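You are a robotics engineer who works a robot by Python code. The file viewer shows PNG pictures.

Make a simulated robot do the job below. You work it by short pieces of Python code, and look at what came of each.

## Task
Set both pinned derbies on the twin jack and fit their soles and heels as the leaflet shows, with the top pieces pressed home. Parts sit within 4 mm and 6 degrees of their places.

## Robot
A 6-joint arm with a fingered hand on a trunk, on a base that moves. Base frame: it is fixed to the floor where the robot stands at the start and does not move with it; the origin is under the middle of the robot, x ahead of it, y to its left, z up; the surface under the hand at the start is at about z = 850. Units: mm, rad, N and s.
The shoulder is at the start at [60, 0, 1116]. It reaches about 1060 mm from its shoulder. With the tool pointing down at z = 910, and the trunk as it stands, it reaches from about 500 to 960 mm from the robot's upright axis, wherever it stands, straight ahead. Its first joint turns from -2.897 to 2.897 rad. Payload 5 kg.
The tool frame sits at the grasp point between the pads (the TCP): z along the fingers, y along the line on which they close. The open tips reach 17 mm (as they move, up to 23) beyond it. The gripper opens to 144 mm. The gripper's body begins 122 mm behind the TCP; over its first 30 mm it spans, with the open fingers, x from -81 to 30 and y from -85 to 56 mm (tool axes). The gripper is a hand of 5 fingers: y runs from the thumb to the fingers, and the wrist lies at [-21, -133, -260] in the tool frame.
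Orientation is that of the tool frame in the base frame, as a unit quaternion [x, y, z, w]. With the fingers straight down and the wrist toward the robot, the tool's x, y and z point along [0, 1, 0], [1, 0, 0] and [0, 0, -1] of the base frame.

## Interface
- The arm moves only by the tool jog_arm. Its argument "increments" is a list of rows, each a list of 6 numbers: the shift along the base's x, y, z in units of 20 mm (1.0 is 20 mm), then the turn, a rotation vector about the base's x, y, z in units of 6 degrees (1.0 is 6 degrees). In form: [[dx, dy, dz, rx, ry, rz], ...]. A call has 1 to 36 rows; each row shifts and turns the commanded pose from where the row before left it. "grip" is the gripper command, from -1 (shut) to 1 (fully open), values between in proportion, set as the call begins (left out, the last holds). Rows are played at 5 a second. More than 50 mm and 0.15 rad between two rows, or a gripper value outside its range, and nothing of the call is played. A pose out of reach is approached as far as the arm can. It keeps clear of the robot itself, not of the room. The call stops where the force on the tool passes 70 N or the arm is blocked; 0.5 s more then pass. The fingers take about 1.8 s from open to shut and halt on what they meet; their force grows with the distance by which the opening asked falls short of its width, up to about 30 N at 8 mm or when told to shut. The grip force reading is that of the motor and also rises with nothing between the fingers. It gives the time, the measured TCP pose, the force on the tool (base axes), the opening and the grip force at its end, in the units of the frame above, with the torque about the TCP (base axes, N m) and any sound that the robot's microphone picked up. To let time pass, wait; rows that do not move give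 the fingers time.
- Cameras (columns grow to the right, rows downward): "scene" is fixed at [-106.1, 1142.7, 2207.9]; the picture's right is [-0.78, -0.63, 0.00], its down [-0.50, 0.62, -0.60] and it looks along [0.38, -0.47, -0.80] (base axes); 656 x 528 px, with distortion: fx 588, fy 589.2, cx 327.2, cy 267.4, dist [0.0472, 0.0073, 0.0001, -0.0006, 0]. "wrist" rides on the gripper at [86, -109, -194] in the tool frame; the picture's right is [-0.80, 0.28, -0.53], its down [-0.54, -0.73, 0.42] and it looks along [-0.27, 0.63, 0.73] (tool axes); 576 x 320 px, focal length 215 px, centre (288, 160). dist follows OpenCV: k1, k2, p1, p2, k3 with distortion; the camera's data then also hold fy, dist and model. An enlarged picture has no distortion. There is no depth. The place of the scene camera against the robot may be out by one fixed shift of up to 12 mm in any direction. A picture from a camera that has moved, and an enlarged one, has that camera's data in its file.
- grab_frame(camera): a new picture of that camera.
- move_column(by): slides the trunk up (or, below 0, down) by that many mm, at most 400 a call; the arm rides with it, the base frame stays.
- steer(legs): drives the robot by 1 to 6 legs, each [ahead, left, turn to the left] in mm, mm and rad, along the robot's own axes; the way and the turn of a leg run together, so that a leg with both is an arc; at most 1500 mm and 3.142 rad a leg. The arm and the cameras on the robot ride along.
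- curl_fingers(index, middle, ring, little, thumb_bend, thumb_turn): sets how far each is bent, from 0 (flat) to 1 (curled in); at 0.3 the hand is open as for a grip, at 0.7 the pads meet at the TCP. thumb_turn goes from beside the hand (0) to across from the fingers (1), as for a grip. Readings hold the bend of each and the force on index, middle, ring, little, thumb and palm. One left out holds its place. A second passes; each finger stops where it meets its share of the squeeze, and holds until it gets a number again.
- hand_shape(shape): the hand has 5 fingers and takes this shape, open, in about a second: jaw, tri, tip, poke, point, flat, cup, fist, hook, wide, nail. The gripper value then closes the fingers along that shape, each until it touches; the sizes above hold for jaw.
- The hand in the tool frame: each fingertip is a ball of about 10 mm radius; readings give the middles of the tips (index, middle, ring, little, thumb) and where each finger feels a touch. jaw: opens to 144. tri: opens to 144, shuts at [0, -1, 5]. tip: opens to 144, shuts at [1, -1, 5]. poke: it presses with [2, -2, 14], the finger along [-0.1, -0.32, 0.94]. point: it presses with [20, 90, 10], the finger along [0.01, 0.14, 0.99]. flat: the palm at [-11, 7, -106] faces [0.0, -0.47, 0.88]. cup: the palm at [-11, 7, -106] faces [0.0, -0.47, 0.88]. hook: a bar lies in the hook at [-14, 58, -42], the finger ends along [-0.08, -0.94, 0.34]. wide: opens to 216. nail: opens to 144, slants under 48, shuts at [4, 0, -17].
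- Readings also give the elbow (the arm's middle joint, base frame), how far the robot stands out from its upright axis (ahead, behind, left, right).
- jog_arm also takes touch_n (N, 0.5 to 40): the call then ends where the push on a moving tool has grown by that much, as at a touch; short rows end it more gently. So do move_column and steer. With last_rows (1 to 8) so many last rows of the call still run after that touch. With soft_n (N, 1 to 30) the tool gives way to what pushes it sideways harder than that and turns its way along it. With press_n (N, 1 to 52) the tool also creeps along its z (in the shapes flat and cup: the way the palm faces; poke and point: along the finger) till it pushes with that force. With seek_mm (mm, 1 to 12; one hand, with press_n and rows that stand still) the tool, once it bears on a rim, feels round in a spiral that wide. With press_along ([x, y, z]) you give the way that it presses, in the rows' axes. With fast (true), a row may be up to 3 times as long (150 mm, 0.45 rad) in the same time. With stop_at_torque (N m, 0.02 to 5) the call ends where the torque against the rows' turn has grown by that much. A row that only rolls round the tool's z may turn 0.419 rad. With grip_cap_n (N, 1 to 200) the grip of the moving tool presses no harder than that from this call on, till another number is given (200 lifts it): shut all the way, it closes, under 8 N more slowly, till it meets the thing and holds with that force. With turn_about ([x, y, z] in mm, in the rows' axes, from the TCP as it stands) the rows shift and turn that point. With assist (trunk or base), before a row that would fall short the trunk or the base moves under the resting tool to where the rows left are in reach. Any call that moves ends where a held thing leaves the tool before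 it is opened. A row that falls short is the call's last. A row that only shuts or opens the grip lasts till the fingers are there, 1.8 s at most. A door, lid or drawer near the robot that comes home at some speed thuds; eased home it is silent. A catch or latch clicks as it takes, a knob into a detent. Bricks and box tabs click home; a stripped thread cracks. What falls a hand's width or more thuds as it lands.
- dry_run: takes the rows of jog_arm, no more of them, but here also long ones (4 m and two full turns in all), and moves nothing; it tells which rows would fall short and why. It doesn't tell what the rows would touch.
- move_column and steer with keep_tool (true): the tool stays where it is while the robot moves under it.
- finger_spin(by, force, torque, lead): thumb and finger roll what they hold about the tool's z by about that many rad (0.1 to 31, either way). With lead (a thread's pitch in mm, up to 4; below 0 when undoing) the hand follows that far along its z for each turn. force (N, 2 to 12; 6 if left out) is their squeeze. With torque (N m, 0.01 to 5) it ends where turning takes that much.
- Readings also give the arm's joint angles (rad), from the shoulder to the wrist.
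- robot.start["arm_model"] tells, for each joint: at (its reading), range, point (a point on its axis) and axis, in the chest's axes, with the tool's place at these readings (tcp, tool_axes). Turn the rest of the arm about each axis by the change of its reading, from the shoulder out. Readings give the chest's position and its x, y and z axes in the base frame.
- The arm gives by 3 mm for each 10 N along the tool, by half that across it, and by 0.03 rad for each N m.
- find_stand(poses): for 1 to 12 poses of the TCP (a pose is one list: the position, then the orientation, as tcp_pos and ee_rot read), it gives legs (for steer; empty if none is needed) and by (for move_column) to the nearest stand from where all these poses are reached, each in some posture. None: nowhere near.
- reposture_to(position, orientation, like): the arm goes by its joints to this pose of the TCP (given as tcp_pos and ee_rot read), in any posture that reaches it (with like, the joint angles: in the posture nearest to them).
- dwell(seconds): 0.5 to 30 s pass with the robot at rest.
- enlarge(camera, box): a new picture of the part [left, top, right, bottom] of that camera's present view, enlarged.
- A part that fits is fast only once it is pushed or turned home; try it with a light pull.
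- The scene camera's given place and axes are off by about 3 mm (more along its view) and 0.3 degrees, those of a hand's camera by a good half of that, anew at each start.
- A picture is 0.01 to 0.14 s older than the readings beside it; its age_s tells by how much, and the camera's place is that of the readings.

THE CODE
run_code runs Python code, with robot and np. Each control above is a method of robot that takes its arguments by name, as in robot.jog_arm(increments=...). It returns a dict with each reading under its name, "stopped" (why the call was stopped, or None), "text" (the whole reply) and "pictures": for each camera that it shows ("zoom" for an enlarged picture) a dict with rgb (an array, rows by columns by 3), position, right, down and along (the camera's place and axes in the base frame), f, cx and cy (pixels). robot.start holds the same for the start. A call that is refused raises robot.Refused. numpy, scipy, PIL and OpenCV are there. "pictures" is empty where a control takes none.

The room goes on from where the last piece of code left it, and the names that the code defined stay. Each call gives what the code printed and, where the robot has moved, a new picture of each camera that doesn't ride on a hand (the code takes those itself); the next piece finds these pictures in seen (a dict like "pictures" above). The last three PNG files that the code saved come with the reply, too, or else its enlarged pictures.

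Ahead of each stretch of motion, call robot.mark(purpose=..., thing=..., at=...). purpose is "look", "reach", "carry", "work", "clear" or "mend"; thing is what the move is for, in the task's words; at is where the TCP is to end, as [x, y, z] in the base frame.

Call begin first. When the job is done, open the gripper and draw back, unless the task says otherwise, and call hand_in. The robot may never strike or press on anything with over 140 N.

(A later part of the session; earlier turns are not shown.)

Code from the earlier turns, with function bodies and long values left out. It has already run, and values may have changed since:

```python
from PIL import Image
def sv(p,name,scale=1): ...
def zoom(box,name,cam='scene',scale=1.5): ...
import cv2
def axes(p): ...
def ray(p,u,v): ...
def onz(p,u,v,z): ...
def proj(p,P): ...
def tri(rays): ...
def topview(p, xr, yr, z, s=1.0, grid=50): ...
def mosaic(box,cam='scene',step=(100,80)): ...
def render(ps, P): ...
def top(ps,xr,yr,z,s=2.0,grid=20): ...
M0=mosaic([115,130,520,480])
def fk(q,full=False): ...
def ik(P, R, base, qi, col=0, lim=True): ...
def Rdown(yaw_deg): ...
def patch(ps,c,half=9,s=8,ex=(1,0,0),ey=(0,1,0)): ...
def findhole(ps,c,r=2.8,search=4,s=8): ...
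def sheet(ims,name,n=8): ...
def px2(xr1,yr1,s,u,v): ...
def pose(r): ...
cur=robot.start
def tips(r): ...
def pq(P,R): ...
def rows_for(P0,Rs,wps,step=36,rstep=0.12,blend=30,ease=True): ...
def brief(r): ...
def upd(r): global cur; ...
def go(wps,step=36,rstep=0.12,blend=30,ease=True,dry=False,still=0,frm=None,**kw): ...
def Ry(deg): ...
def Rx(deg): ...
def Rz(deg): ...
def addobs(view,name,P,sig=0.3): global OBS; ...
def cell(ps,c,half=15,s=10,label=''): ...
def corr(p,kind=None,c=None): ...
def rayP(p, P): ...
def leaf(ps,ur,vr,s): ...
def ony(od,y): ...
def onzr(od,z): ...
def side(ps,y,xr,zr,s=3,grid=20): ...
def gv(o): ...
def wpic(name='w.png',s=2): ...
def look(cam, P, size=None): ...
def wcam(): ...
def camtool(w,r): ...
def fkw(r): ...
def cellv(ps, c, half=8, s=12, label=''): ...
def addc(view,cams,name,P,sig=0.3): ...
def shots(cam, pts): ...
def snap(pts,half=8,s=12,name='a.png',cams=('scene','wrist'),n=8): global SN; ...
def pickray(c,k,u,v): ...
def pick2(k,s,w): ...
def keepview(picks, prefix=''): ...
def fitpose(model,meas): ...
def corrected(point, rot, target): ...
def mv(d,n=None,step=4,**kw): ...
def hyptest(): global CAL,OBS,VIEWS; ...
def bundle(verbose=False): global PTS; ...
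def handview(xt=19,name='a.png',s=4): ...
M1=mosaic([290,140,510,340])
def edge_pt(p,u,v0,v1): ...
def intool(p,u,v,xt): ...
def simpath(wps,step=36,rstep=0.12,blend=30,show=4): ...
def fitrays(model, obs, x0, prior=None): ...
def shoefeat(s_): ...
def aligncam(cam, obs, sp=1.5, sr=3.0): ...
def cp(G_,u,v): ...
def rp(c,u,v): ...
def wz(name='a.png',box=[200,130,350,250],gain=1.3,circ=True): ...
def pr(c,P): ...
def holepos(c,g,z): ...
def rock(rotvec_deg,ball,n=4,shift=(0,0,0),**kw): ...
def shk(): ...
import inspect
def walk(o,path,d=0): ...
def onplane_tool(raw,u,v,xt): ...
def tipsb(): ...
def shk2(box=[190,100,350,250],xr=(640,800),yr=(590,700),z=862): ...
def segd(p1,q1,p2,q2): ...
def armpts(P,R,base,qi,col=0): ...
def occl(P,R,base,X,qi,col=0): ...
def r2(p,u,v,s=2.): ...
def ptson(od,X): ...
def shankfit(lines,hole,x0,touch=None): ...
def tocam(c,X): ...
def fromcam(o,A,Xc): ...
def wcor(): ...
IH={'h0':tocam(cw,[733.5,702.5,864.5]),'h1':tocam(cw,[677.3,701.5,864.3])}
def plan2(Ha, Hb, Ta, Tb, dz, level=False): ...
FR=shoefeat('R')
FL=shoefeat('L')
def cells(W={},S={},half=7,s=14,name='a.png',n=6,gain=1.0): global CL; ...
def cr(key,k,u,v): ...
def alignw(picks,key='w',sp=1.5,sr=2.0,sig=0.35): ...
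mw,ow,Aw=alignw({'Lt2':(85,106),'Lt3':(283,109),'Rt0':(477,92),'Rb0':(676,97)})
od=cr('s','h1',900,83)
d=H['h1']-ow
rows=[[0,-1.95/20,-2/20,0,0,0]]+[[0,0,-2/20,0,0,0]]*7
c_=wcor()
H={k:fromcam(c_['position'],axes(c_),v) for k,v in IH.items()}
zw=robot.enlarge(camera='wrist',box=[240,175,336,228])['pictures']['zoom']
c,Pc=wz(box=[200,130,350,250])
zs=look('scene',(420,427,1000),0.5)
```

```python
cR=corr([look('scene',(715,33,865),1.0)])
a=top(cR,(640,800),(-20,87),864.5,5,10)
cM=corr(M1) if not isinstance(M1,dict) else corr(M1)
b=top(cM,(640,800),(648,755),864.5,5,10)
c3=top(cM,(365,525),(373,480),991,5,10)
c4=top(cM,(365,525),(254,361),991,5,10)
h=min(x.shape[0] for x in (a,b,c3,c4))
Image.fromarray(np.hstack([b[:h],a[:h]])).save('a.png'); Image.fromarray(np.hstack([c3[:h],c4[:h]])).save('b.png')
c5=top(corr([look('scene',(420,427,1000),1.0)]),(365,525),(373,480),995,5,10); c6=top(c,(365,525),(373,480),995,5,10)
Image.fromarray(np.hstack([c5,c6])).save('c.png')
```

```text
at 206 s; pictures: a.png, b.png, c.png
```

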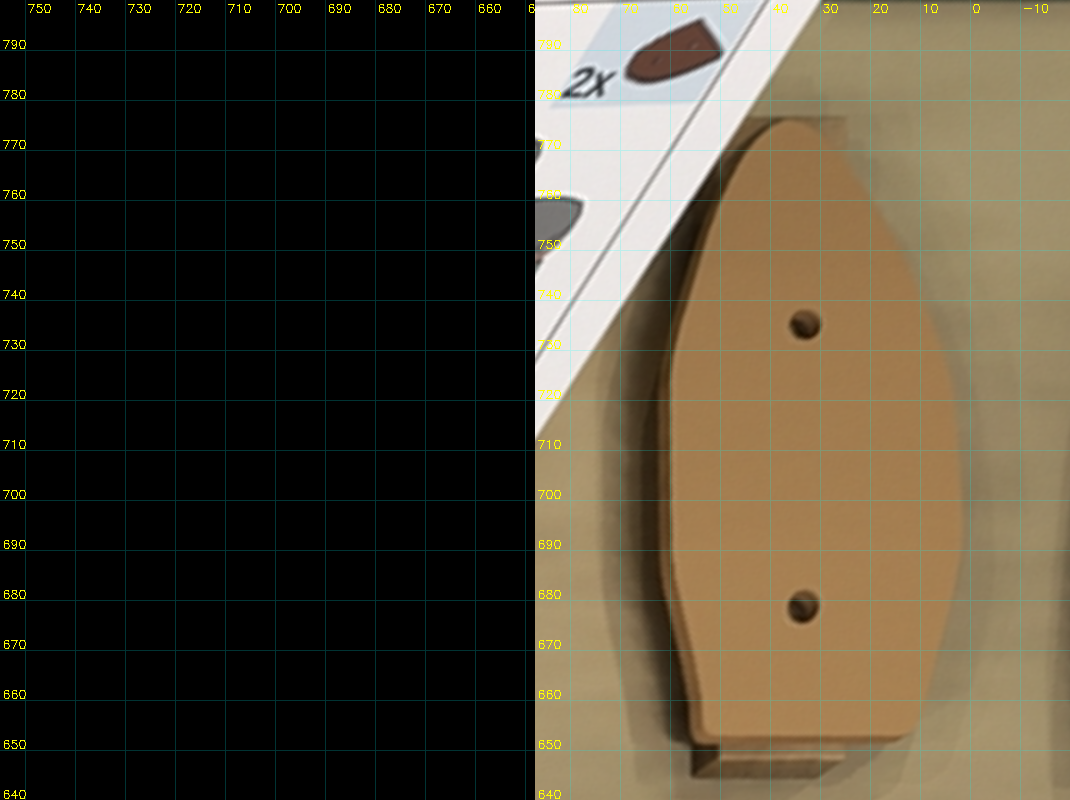

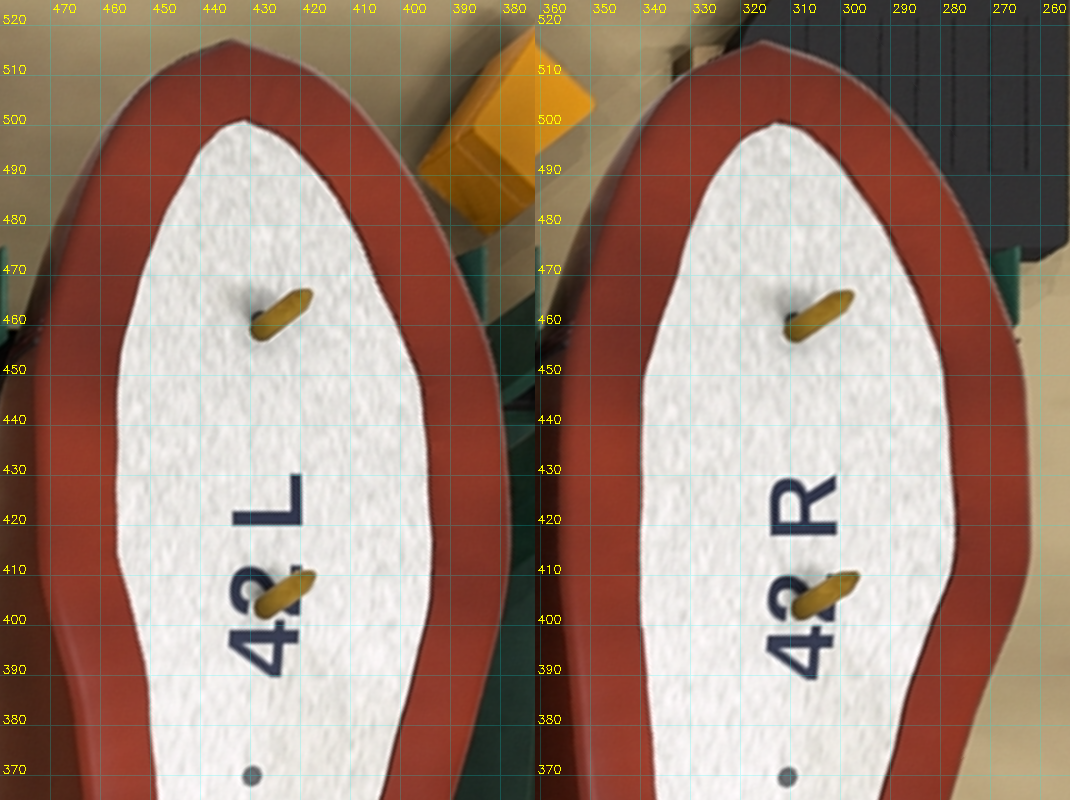

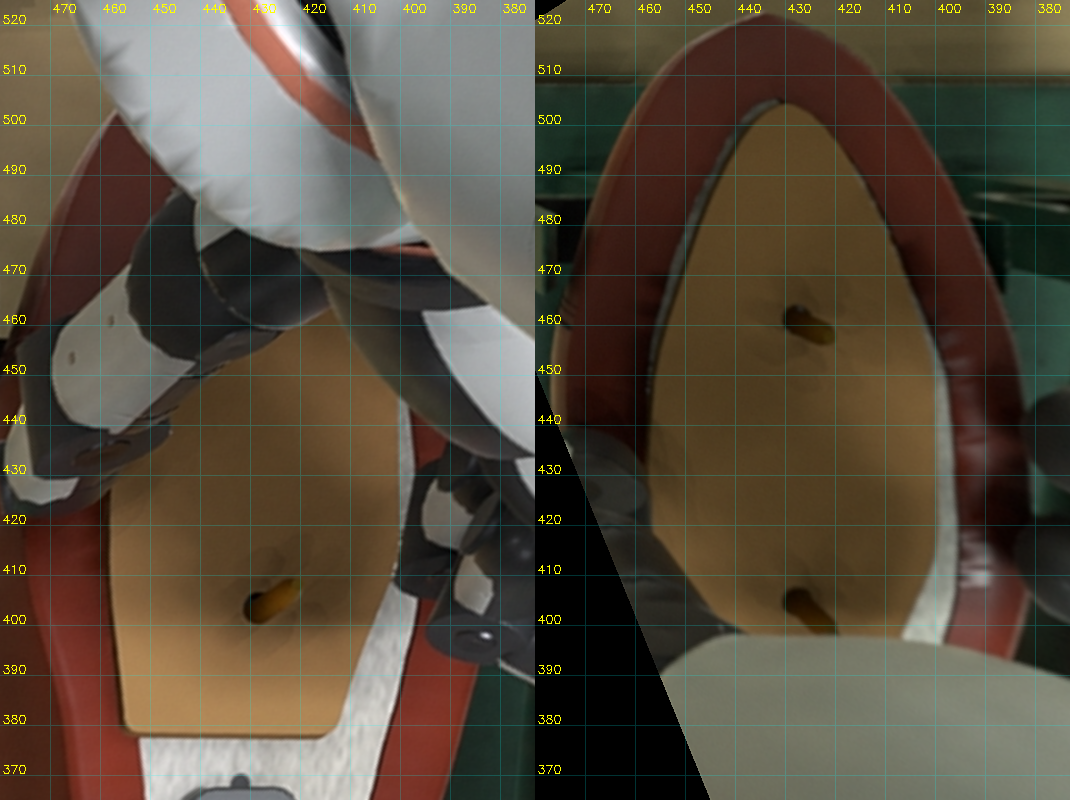

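```python
Sn=robot.grab_frame(camera='scene')['pictures']['scene']
def region(xr,yr,z,s=2.2,grid=20):
    pts=[(x,y,z) for x in np.linspace(xr[0],xr[1],6) for y in np.linspace(yr[0],yr[1],4)]
    return top(corr(shots('scene',pts)),xr,yr,z,s,grid)
ims=[region((215,555),(y-65,y+65),868,2.2) for y in (819.5,686.5,49,-94)]
Image.fromarray(np.hstack(ims)).save('a.png')
ims=[top(corr(M1),(215,555),(y-65,y+65),988,2.2,20) for y in (427,307.5)]
Image.fromarray(np.hstack(ims)).save('b.png')
ims=[region((540,800),(y-65,y+65),865,3.2) for y in (819,-85)]
Image.fromarray(np.hstack(ims)).save('c.png')
```

```text
at 206 s; pictures: a.png, b.png, c.png
```

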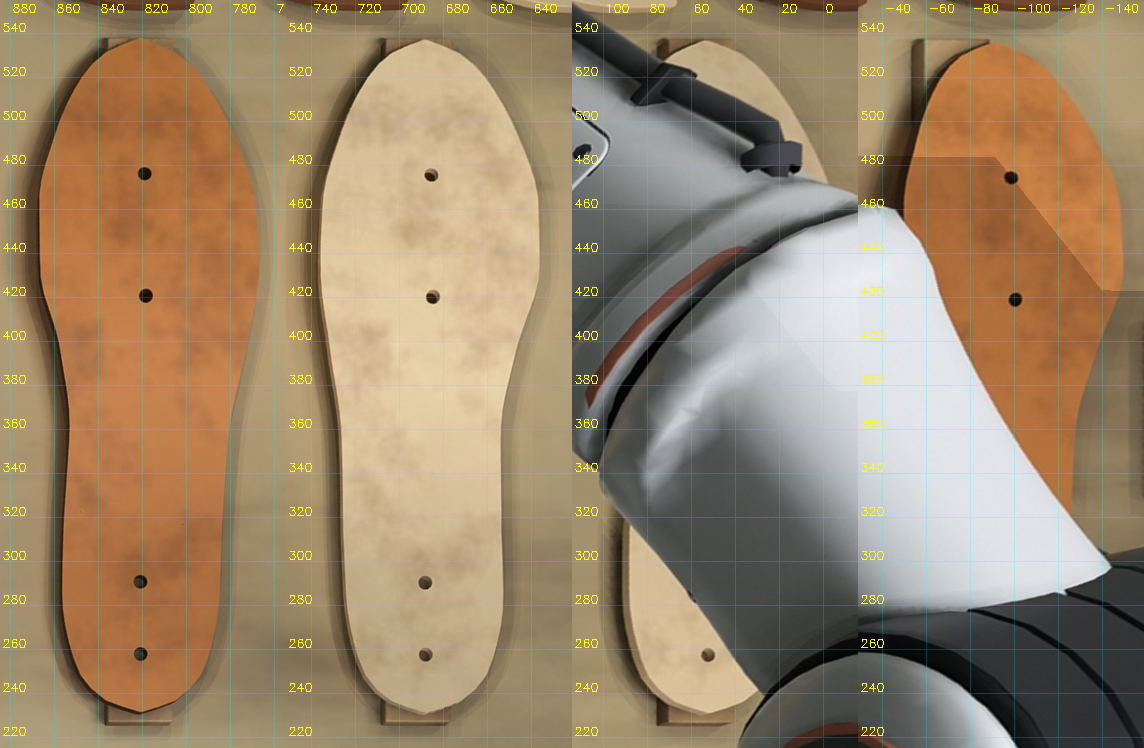

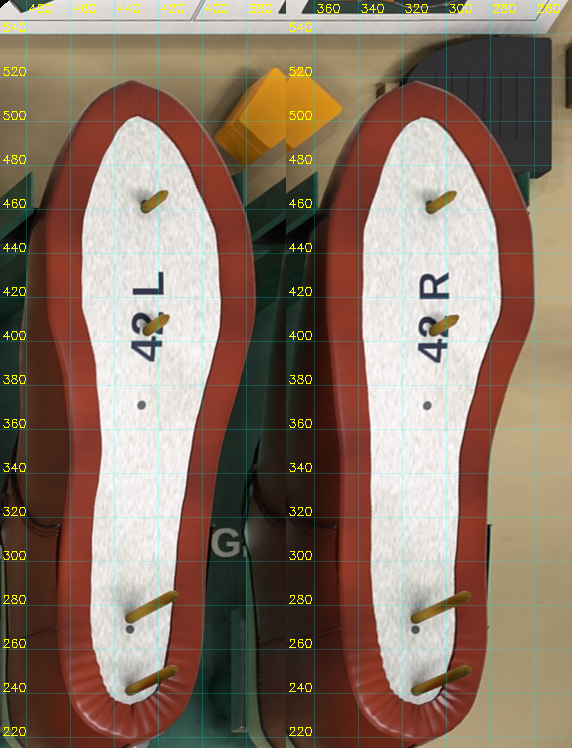

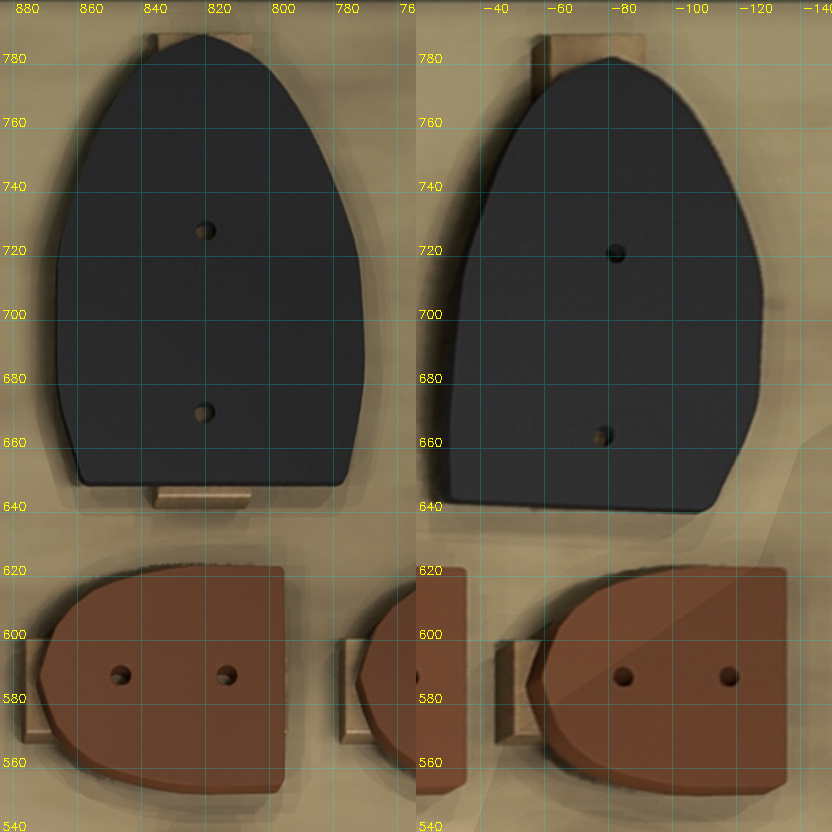

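```python
cM0=corr(M0)
print([k for k in PTS])
def solez(x,k):
    xs=[PTS[k+str(i)][0] for i in (3,2,1,0)]; zs_=[PTS[k+str(i)][2] for i in (3,2,1,0)]
    return np.interp(x,[xs[0]-30,xs[0],xs[1],xs[1]+25,xs[2]-30,xs[2],xs[3],xs[3]+63],[zs_[0],zs_[0],zs_[1],zs_[1]+0.5,zs_[2]-3.5,zs_[2],zs_[3],zs_[3]-7])
ims=[]
for k in ('outL','midL','midR','outR'):
    y0=PTS[k+'0'][1]; s=2.6
    xs=545-np.arange(int(320*s))/s; ys=y0+55-np.arange(int(110*s))/s; X,Y=np.meshgrid(xs,ys,indexing='ij')
    im=render(cM0,np.stack([X,Y,solez(X,k)],-1)).copy()
    for dy in (-40,-30,0,30,40): cv2.line(im,(int((55-dy)*s),0),(int((55-dy)*s),im.shape[0]),(0,200,255),1)
    cv2.putText(im,k,(3,15),0,0.6,(255,255,0),1); ims.append(im)
Image.fromarray(np.hstack(ims)).save('a.png')
z=robot.enlarge(camera='scene',box=[200,120,360,305])['pictures']['zoom']
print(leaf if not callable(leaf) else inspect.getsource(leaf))
```

```text
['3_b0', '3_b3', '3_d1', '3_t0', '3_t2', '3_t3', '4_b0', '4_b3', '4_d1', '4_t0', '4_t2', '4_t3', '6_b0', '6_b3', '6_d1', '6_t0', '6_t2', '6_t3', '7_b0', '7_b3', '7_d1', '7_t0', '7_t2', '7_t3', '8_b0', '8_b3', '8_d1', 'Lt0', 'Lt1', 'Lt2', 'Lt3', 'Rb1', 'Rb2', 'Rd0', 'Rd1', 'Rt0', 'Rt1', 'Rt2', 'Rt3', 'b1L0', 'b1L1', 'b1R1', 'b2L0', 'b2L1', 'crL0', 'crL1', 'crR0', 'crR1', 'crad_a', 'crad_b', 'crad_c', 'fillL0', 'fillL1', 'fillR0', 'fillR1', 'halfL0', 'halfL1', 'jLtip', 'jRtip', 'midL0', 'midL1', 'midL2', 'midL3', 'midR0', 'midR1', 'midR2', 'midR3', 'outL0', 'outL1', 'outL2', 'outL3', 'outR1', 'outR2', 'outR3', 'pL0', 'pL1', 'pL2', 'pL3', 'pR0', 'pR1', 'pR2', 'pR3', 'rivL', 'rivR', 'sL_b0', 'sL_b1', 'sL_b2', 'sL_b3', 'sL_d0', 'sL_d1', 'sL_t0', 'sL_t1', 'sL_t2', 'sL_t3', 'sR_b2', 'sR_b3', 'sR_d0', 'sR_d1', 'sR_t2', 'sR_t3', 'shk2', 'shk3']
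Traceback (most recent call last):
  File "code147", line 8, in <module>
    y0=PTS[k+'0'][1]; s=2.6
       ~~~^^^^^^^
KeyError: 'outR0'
at 206 s; pictures: none, as the robot has not moved
```

```python
PTS['outR0']=PTS['outR1']+[56,0,-2.1]
ims=[]
for k in ('outL','midL','midR','outR'):
    y0=PTS[k+'0'][1]; s=2.6
    xs=545-np.arange(int(320*s))/s; ys=y0+55-np.arange(int(110*s))/s; X,Y=np.meshgrid(xs,ys,indexing='ij')
    im=render(cM0,np.stack([X,Y,solez(X,k)],-1)).copy()
    for dy in (-40,-30,0,30,40): cv2.line(im,(int((55-dy)*s),0),(int((55-dy)*s),im.shape[0]),(0,200,255),1)
    cv2.putText(im,k,(3,15),0,0.6,(255,255,0),1); ims.append(im)
    print(k,[PTS[k+str(i)] for i in range(4)])
Image.fromarray(np.hstack(ims)).save('a.png')
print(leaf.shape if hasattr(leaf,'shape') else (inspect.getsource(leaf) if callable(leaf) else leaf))
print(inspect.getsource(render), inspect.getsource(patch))
```

```text
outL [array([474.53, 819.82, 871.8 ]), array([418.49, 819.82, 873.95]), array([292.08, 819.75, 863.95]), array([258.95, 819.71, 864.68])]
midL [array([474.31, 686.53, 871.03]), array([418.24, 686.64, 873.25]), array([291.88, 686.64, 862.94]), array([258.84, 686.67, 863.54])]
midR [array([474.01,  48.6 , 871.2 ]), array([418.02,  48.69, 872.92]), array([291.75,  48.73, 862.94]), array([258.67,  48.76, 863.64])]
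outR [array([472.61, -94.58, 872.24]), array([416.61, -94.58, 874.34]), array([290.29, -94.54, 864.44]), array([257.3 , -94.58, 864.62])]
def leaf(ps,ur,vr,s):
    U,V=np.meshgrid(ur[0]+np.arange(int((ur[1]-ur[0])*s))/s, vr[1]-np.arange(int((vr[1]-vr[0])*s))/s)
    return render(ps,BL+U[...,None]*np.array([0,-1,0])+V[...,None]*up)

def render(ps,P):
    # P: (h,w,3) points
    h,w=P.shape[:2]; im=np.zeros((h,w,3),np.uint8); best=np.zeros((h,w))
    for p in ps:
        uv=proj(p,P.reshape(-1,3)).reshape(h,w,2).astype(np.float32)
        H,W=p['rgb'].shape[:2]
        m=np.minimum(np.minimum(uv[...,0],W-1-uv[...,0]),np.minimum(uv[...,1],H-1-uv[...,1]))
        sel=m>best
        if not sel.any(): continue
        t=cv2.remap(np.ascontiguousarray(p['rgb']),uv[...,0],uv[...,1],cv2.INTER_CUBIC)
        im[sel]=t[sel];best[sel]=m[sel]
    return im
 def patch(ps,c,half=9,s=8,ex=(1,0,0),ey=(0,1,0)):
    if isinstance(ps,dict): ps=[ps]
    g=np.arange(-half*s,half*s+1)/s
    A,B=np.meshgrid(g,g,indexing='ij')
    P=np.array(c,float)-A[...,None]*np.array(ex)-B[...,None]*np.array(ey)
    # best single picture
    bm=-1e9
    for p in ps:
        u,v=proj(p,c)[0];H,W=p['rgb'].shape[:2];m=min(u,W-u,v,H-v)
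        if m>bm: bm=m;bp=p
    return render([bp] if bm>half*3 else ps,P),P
at 206 s; pictures: a.png
```

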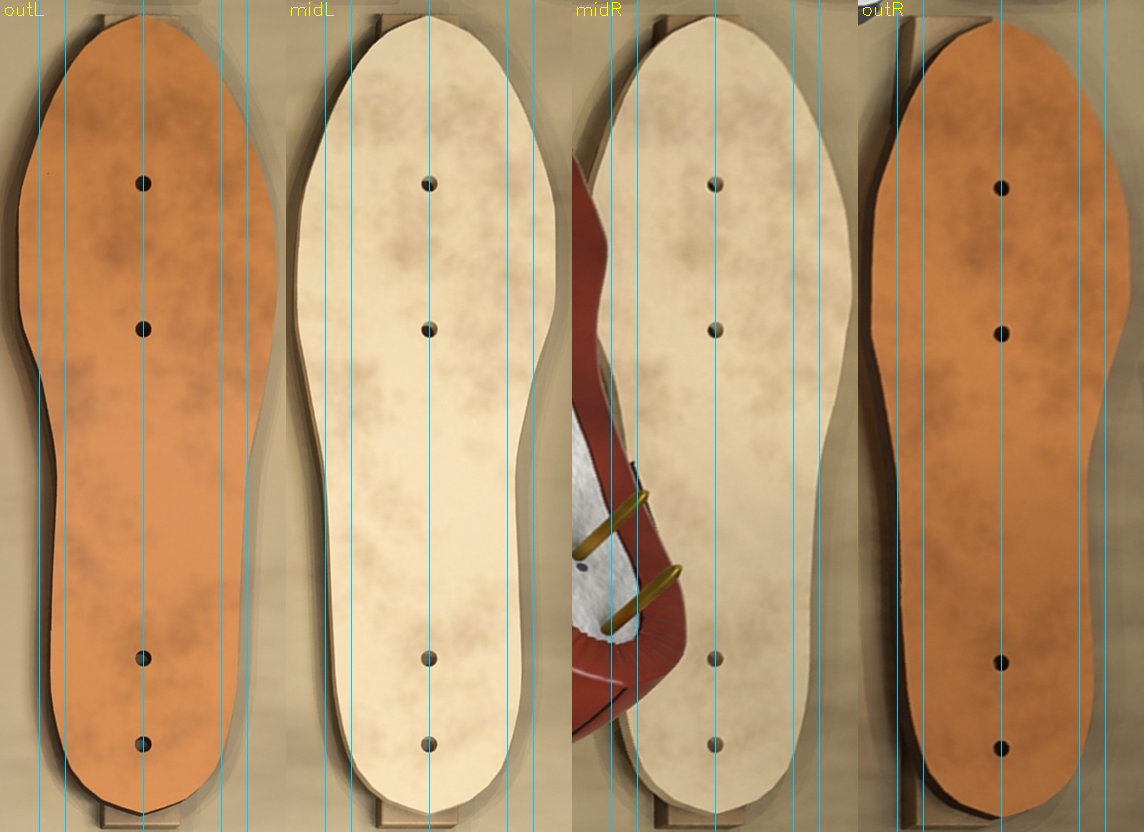

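```python
im=leaf(cM0,(0,420),(0,300),3.6); Image.fromarray(im).save('a.png')
im=leaf(cM0,(0,420),(0,130),3.8); Image.fromarray(im).save('b.png')
```

```text
at 206 s; pictures: a.png, b.png
```

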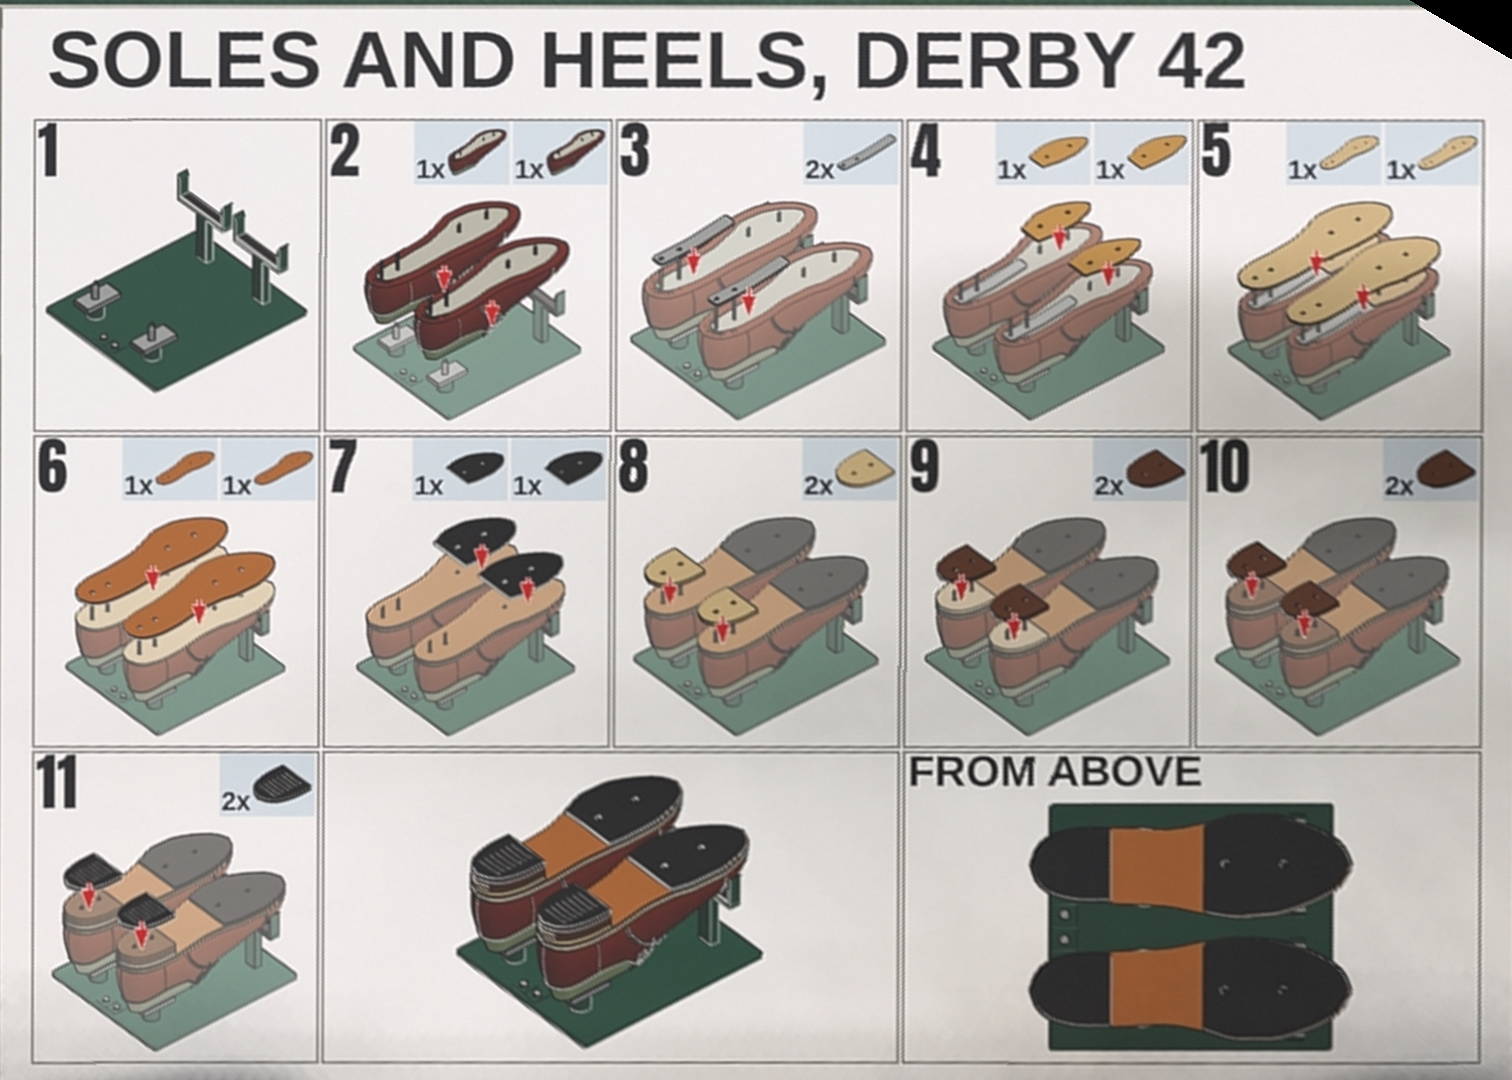

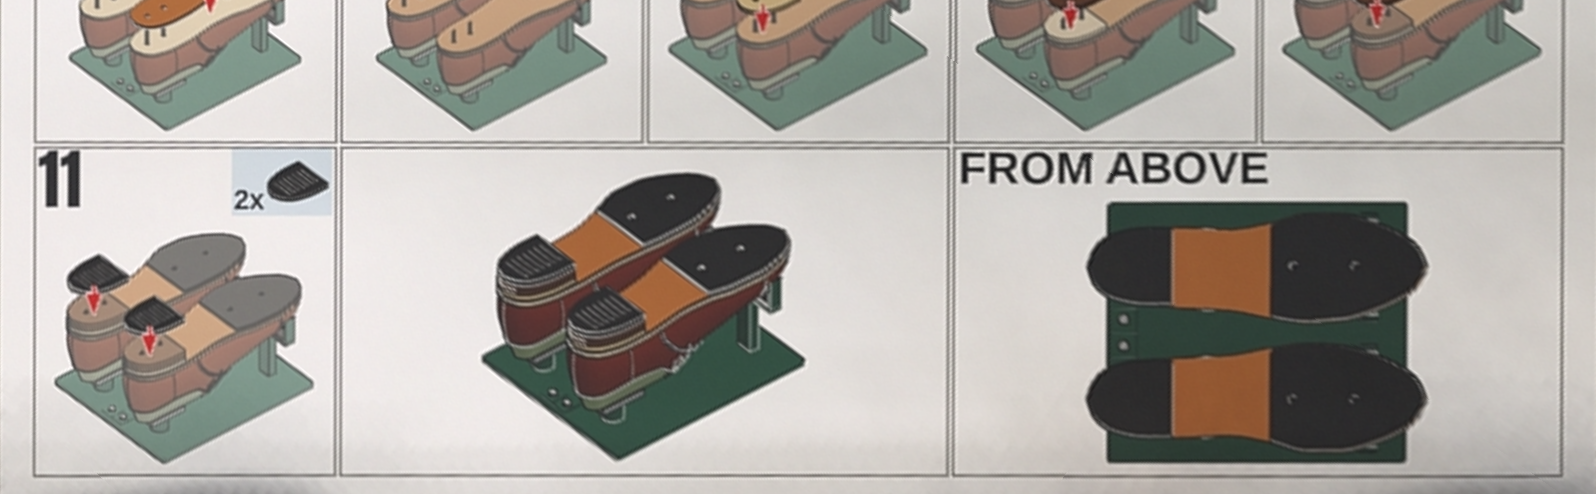

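```python
cells(W={'h0':np.array([460.3,427.7,994]),'h1':np.array([404.3,427.7,995]),'t0':FL['t0'],'Lt2':FL['t2'],'Lt3':FL['t3'],'Rt0':FR['t0']},S={'h1':np.array([404.3,427.7,995]),'t1':FL['t1'],'cp':np.array([379,453,992]),'cm':np.array([379,414,992])},n=5)
zs=look('scene',(395,440,993),0.35); sv(zs,'b.png',2)
zw=robot.enlarge(camera='wrist',box=[225,190,321,243])['pictures']['zoom']; im=np.clip(cv2.resize(zw['rgb'],None,fx=2,fy=2,interpolation=cv2.INTER_CUBIC)*1.8,0,255).astype(np.uint8); Image.fromarray(im).save('c.png')
```

```text
at 206 s; pictures: a.png, b.png, c.png
```

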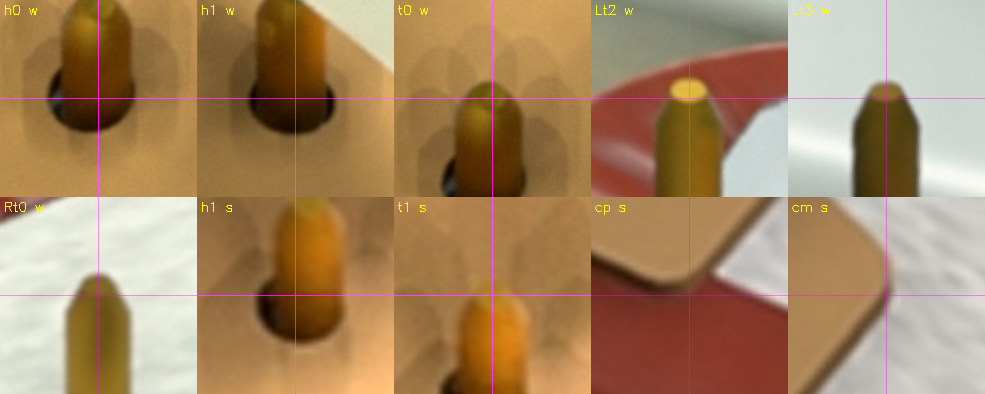

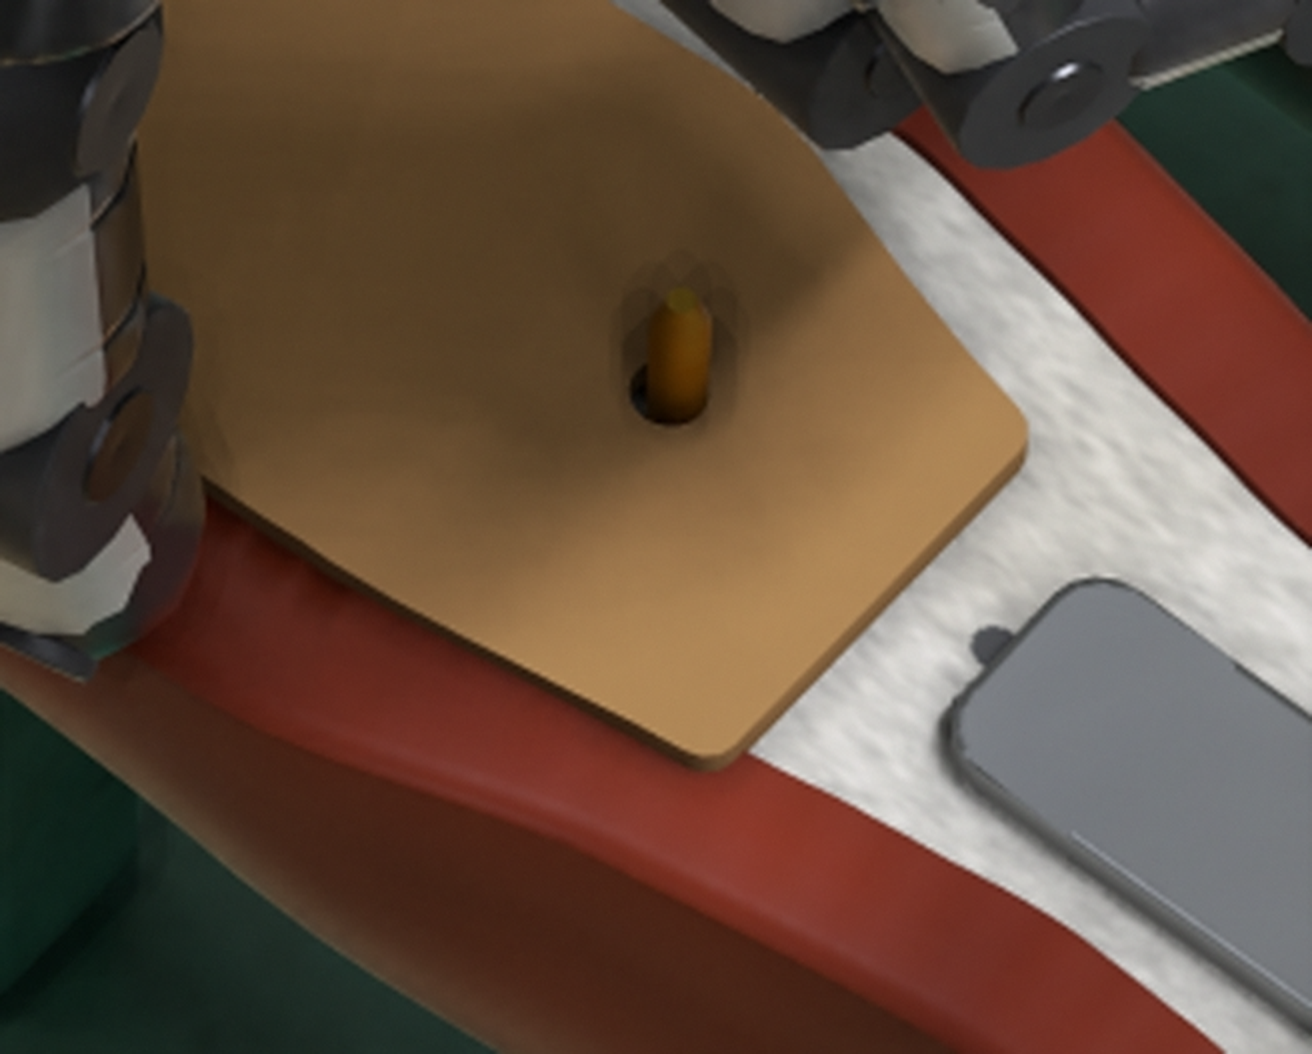

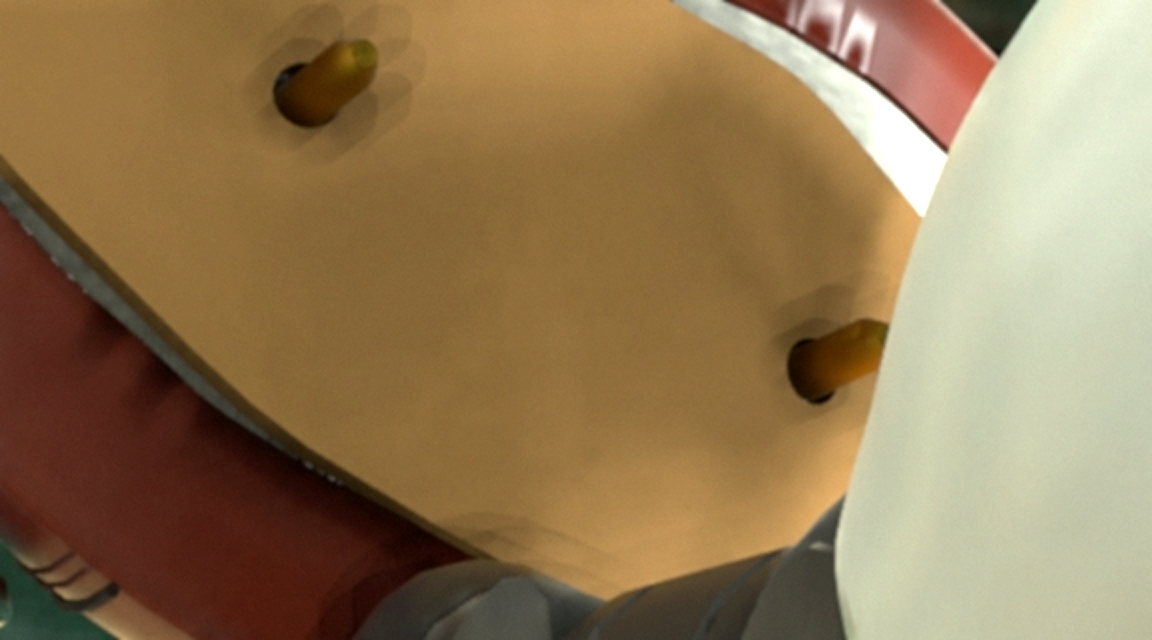

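```python
robot.mark(purpose='mend',thing='right filler (lay on the left shoe)',at=[429,426,1008])
P,R=pose(cur); Pc=wcam()['position']-R@np.array([86.3,-108.4,-193.6]); print(P,Pc)
Rn=Rx(-0.8)@Ry(0.3)@Rdown(-90.5)
go([(P+[0.5,1.8,3],Rn)],step=3,grip=gv(42),still=5); tipsb()
mv([0,0,-5],n=4,touch_n=3.5); tipsb()
zs=look('scene',(425,430,993),0.45); sv(zs,'b.png',1.5)
c,Pc=wz(box=[220,140,340,240])
```

```text
[ 428.2  423.7 1008.1] [ 428.95  425.33 1009.09]
t=208.1 tcp [ 429.   425.4 1011.2] yaw -90.68 z-axis [-0.006, -0.016, -1.0] F [0.2, -0.3, -0.9] T [-0.01, 0.02, 0.0] open 42.4 gf 0.0 ff [0.0, 0.1, 0.0, 0.1, 0.0, 0.1] | stop: None 
bend [0.58, 0.58, 0.95, 0.96, 0.58, 1.0] tips [[440.5, 393.9, 1006.1], [417.0, 394.7, 1005.6], [429.2, 456.6, 1007.2]] touch []
t=209.6 tcp [ 429.6  426.8 1008.8] yaw -90.57 z-axis [-0.004, -0.012, -1.0] F [0.0, -0.3, 2.5] T [0.09, 0.01, -0.03] open 41.8 gf 0.1 ff [0.0, 0.0, 0.1, 0.0, 3.1, 0.1] | stop: stopped in row 4: the force on the tool changed by as much as was asked; the commanded pose now lies on the row's line, as far along as the tool got 
bend [0.58, 0.58, 0.95, 0.96, 0.58, 1.0] tips [[441.2, 395.3, 1003.6], [417.7, 396.1, 1003.0], [429.7, 458.1, 1004.9]] touch [('t', [431.2, 460.0, 993.5], [1.3, -33.4, 14.9])]
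tcp by camera [ 429.84  426.66 1009.56]
at 210 s; pictures: scene, b.png, a.png
```

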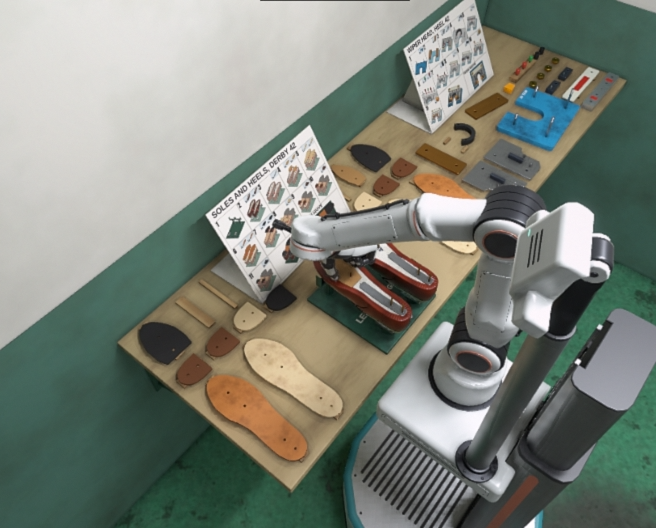

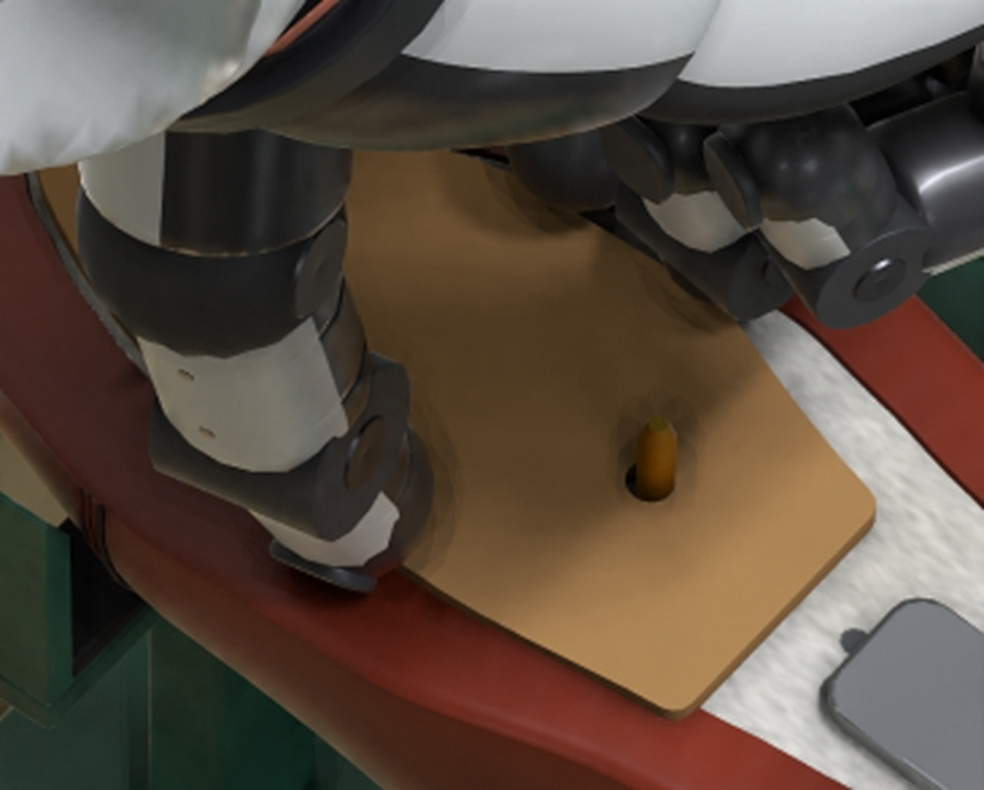

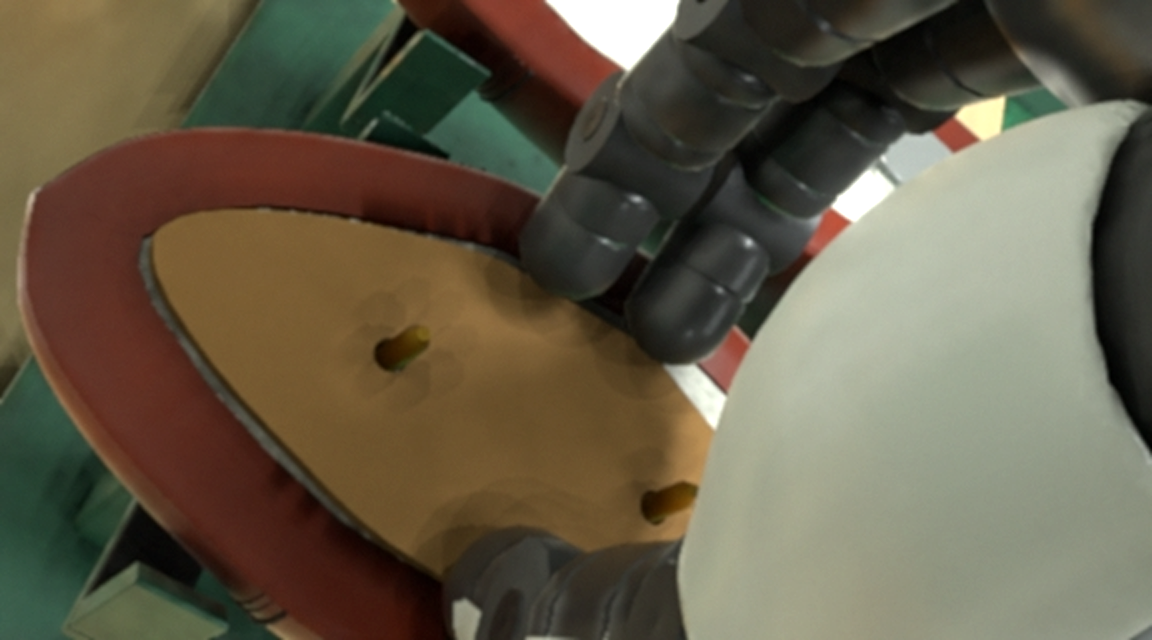

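```python
rock([1.0,0,0],(0,-33,15),n=2,shift=(0,0,0)); tipsb()
upd(robot.jog_arm(increments=[[0]*6]*4,grip=-1,grip_cap_n=7,press_n=3)); tipsb(); print(cur['fingertips'])
zs=look('scene',(425,430,993),0.45); sv(zs,'b.png',1.5)
c,Pc=wz(box=[220,140,340,240])
```

```text
t=210.1 tcp [ 429.8  426.4 1008.9] yaw -90.69 z-axis [-0.006, 0.0, -1.0] F [-0.3, -0.6, 1.5] T [0.03, -0.01, 0.04] open 40.3 gf 0.1 ff [0.1, 0.2, 0.0, 0.0, 1.3, 0.0] | stop: None 
bend [0.58, 0.58, 0.95, 0.96, 0.59, 1.0] tips [[441.3, 395.0, 1003.3], [417.8, 395.8, 1002.8], [429.7, 458.4, 1003.6]] touch [('t', [429.6, 457.6, 994.1], [-0.5, -31.2, 14.8])]
t=211.6 tcp [ 428.9  426.1 1009.9] yaw -90.80 z-axis [-0.006, 0.002, -1.0] F [0.3, 1.1, 1.0] T [0.01, 0.06, 0.01] open 32.4 gf 7.1 ff [2.3, 4.2, 0.0, 0.0, 7.5, 0.0] | stop: None 
bend [0.61, 0.59, 0.99, 1.0, 0.61, 1.0] tips [[440.4, 399.7, 1003.3], [415.8, 396.1, 1004.6], [428.4, 455.5, 1004.6]] touch [('i', [446.5, 400.4, 992.4], [18.1, 25.5, 17.3]), ('m', [421.4, 399.0, 994.4], [-7.0, 27.2, 15.5]), ('t', [422.0, 457.0, 994.3], [-7.2, -30.8, 15.7])]
[[11.9, 26.2, 6.5], [-12.6, 30.2, 5.3], [-34.9, -8.9, -86.7], [-51.5, -8.4, -95.4], [-0.9, -29.4, 5.4]]
tcp by camera [ 429.13  425.81 1010.41]
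at 212 s; pictures: scene, b.png, a.png
```

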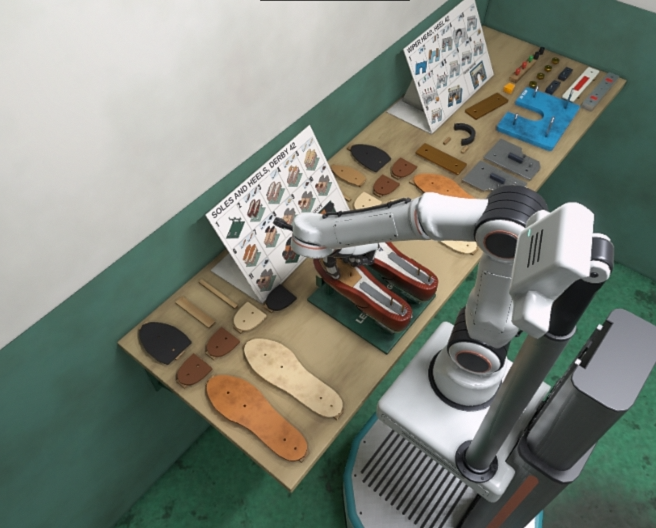

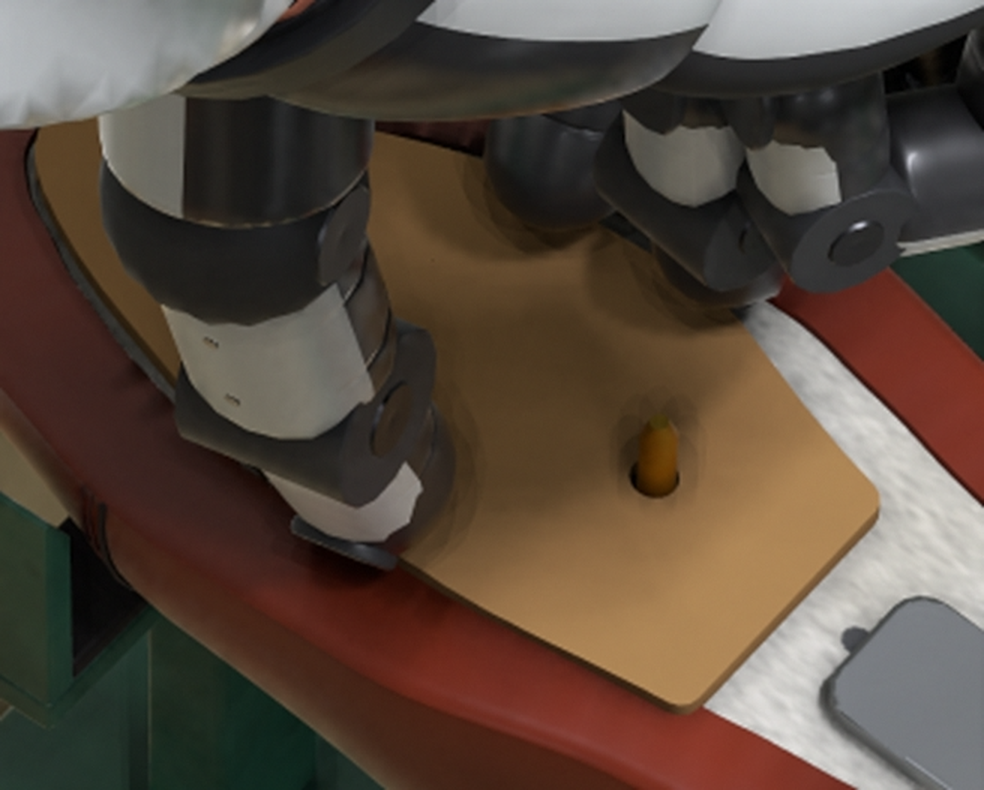

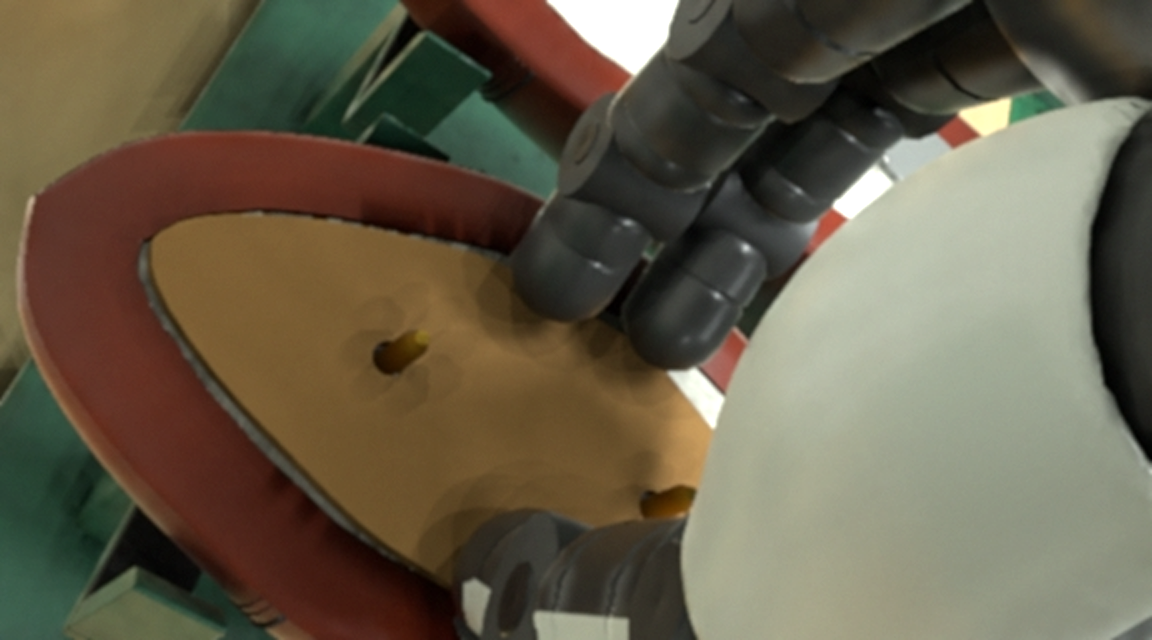

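```python
zw=robot.enlarge(camera='wrist',box=[240,175,336,228])['pictures']['zoom']; sv(zw,'c.png',1)
mv([0,0,20],n=6); tipsb(); print(cur['fingertips'])
zs=look('scene',(425,430,1010),0.45); sv(zs,'b.png',1.5)
c,Pc=wz(box=[220,140,340,240])
```

```text
t=213.3 tcp [ 429.7  425.3 1027.5] yaw -90.69 z-axis [-0.006, 0.0, -1.0] F [-0.7, 0.5, 0.5] T [-0.02, 0.01, -0.01] open 32.0 gf 6.8 ff [2.4, 4.0, 0.1, 0.0, 6.8, 0.0] | stop: None 
bend [0.61, 0.58, 1.0, 1.0, 0.62, 1.0] tips [[441.2, 399.0, 1020.9], [416.7, 395.3, 1022.3], [428.6, 453.3, 1022.1]] touch [('i', [446.5, 399.1, 1010.7], [17.2, 26.0, 16.7]), ('m', [421.8, 398.1, 1010.8], [-7.5, 27.3, 16.7]), ('t', [421.0, 455.5, 1011.1], [-9.0, -30.1, 16.5])]
[[11.9, 26.2, 6.5], [-12.6, 30.2, 5.3], [-35.8, -6.6, -92.9], [-53.2, -6.7, -100.0], [-1.4, -28.0, 5.4]]
tcp by camera [ 428.65  426.05 1028.93]
at 213 s; pictures: scene, c.png, b.png, a.png
```

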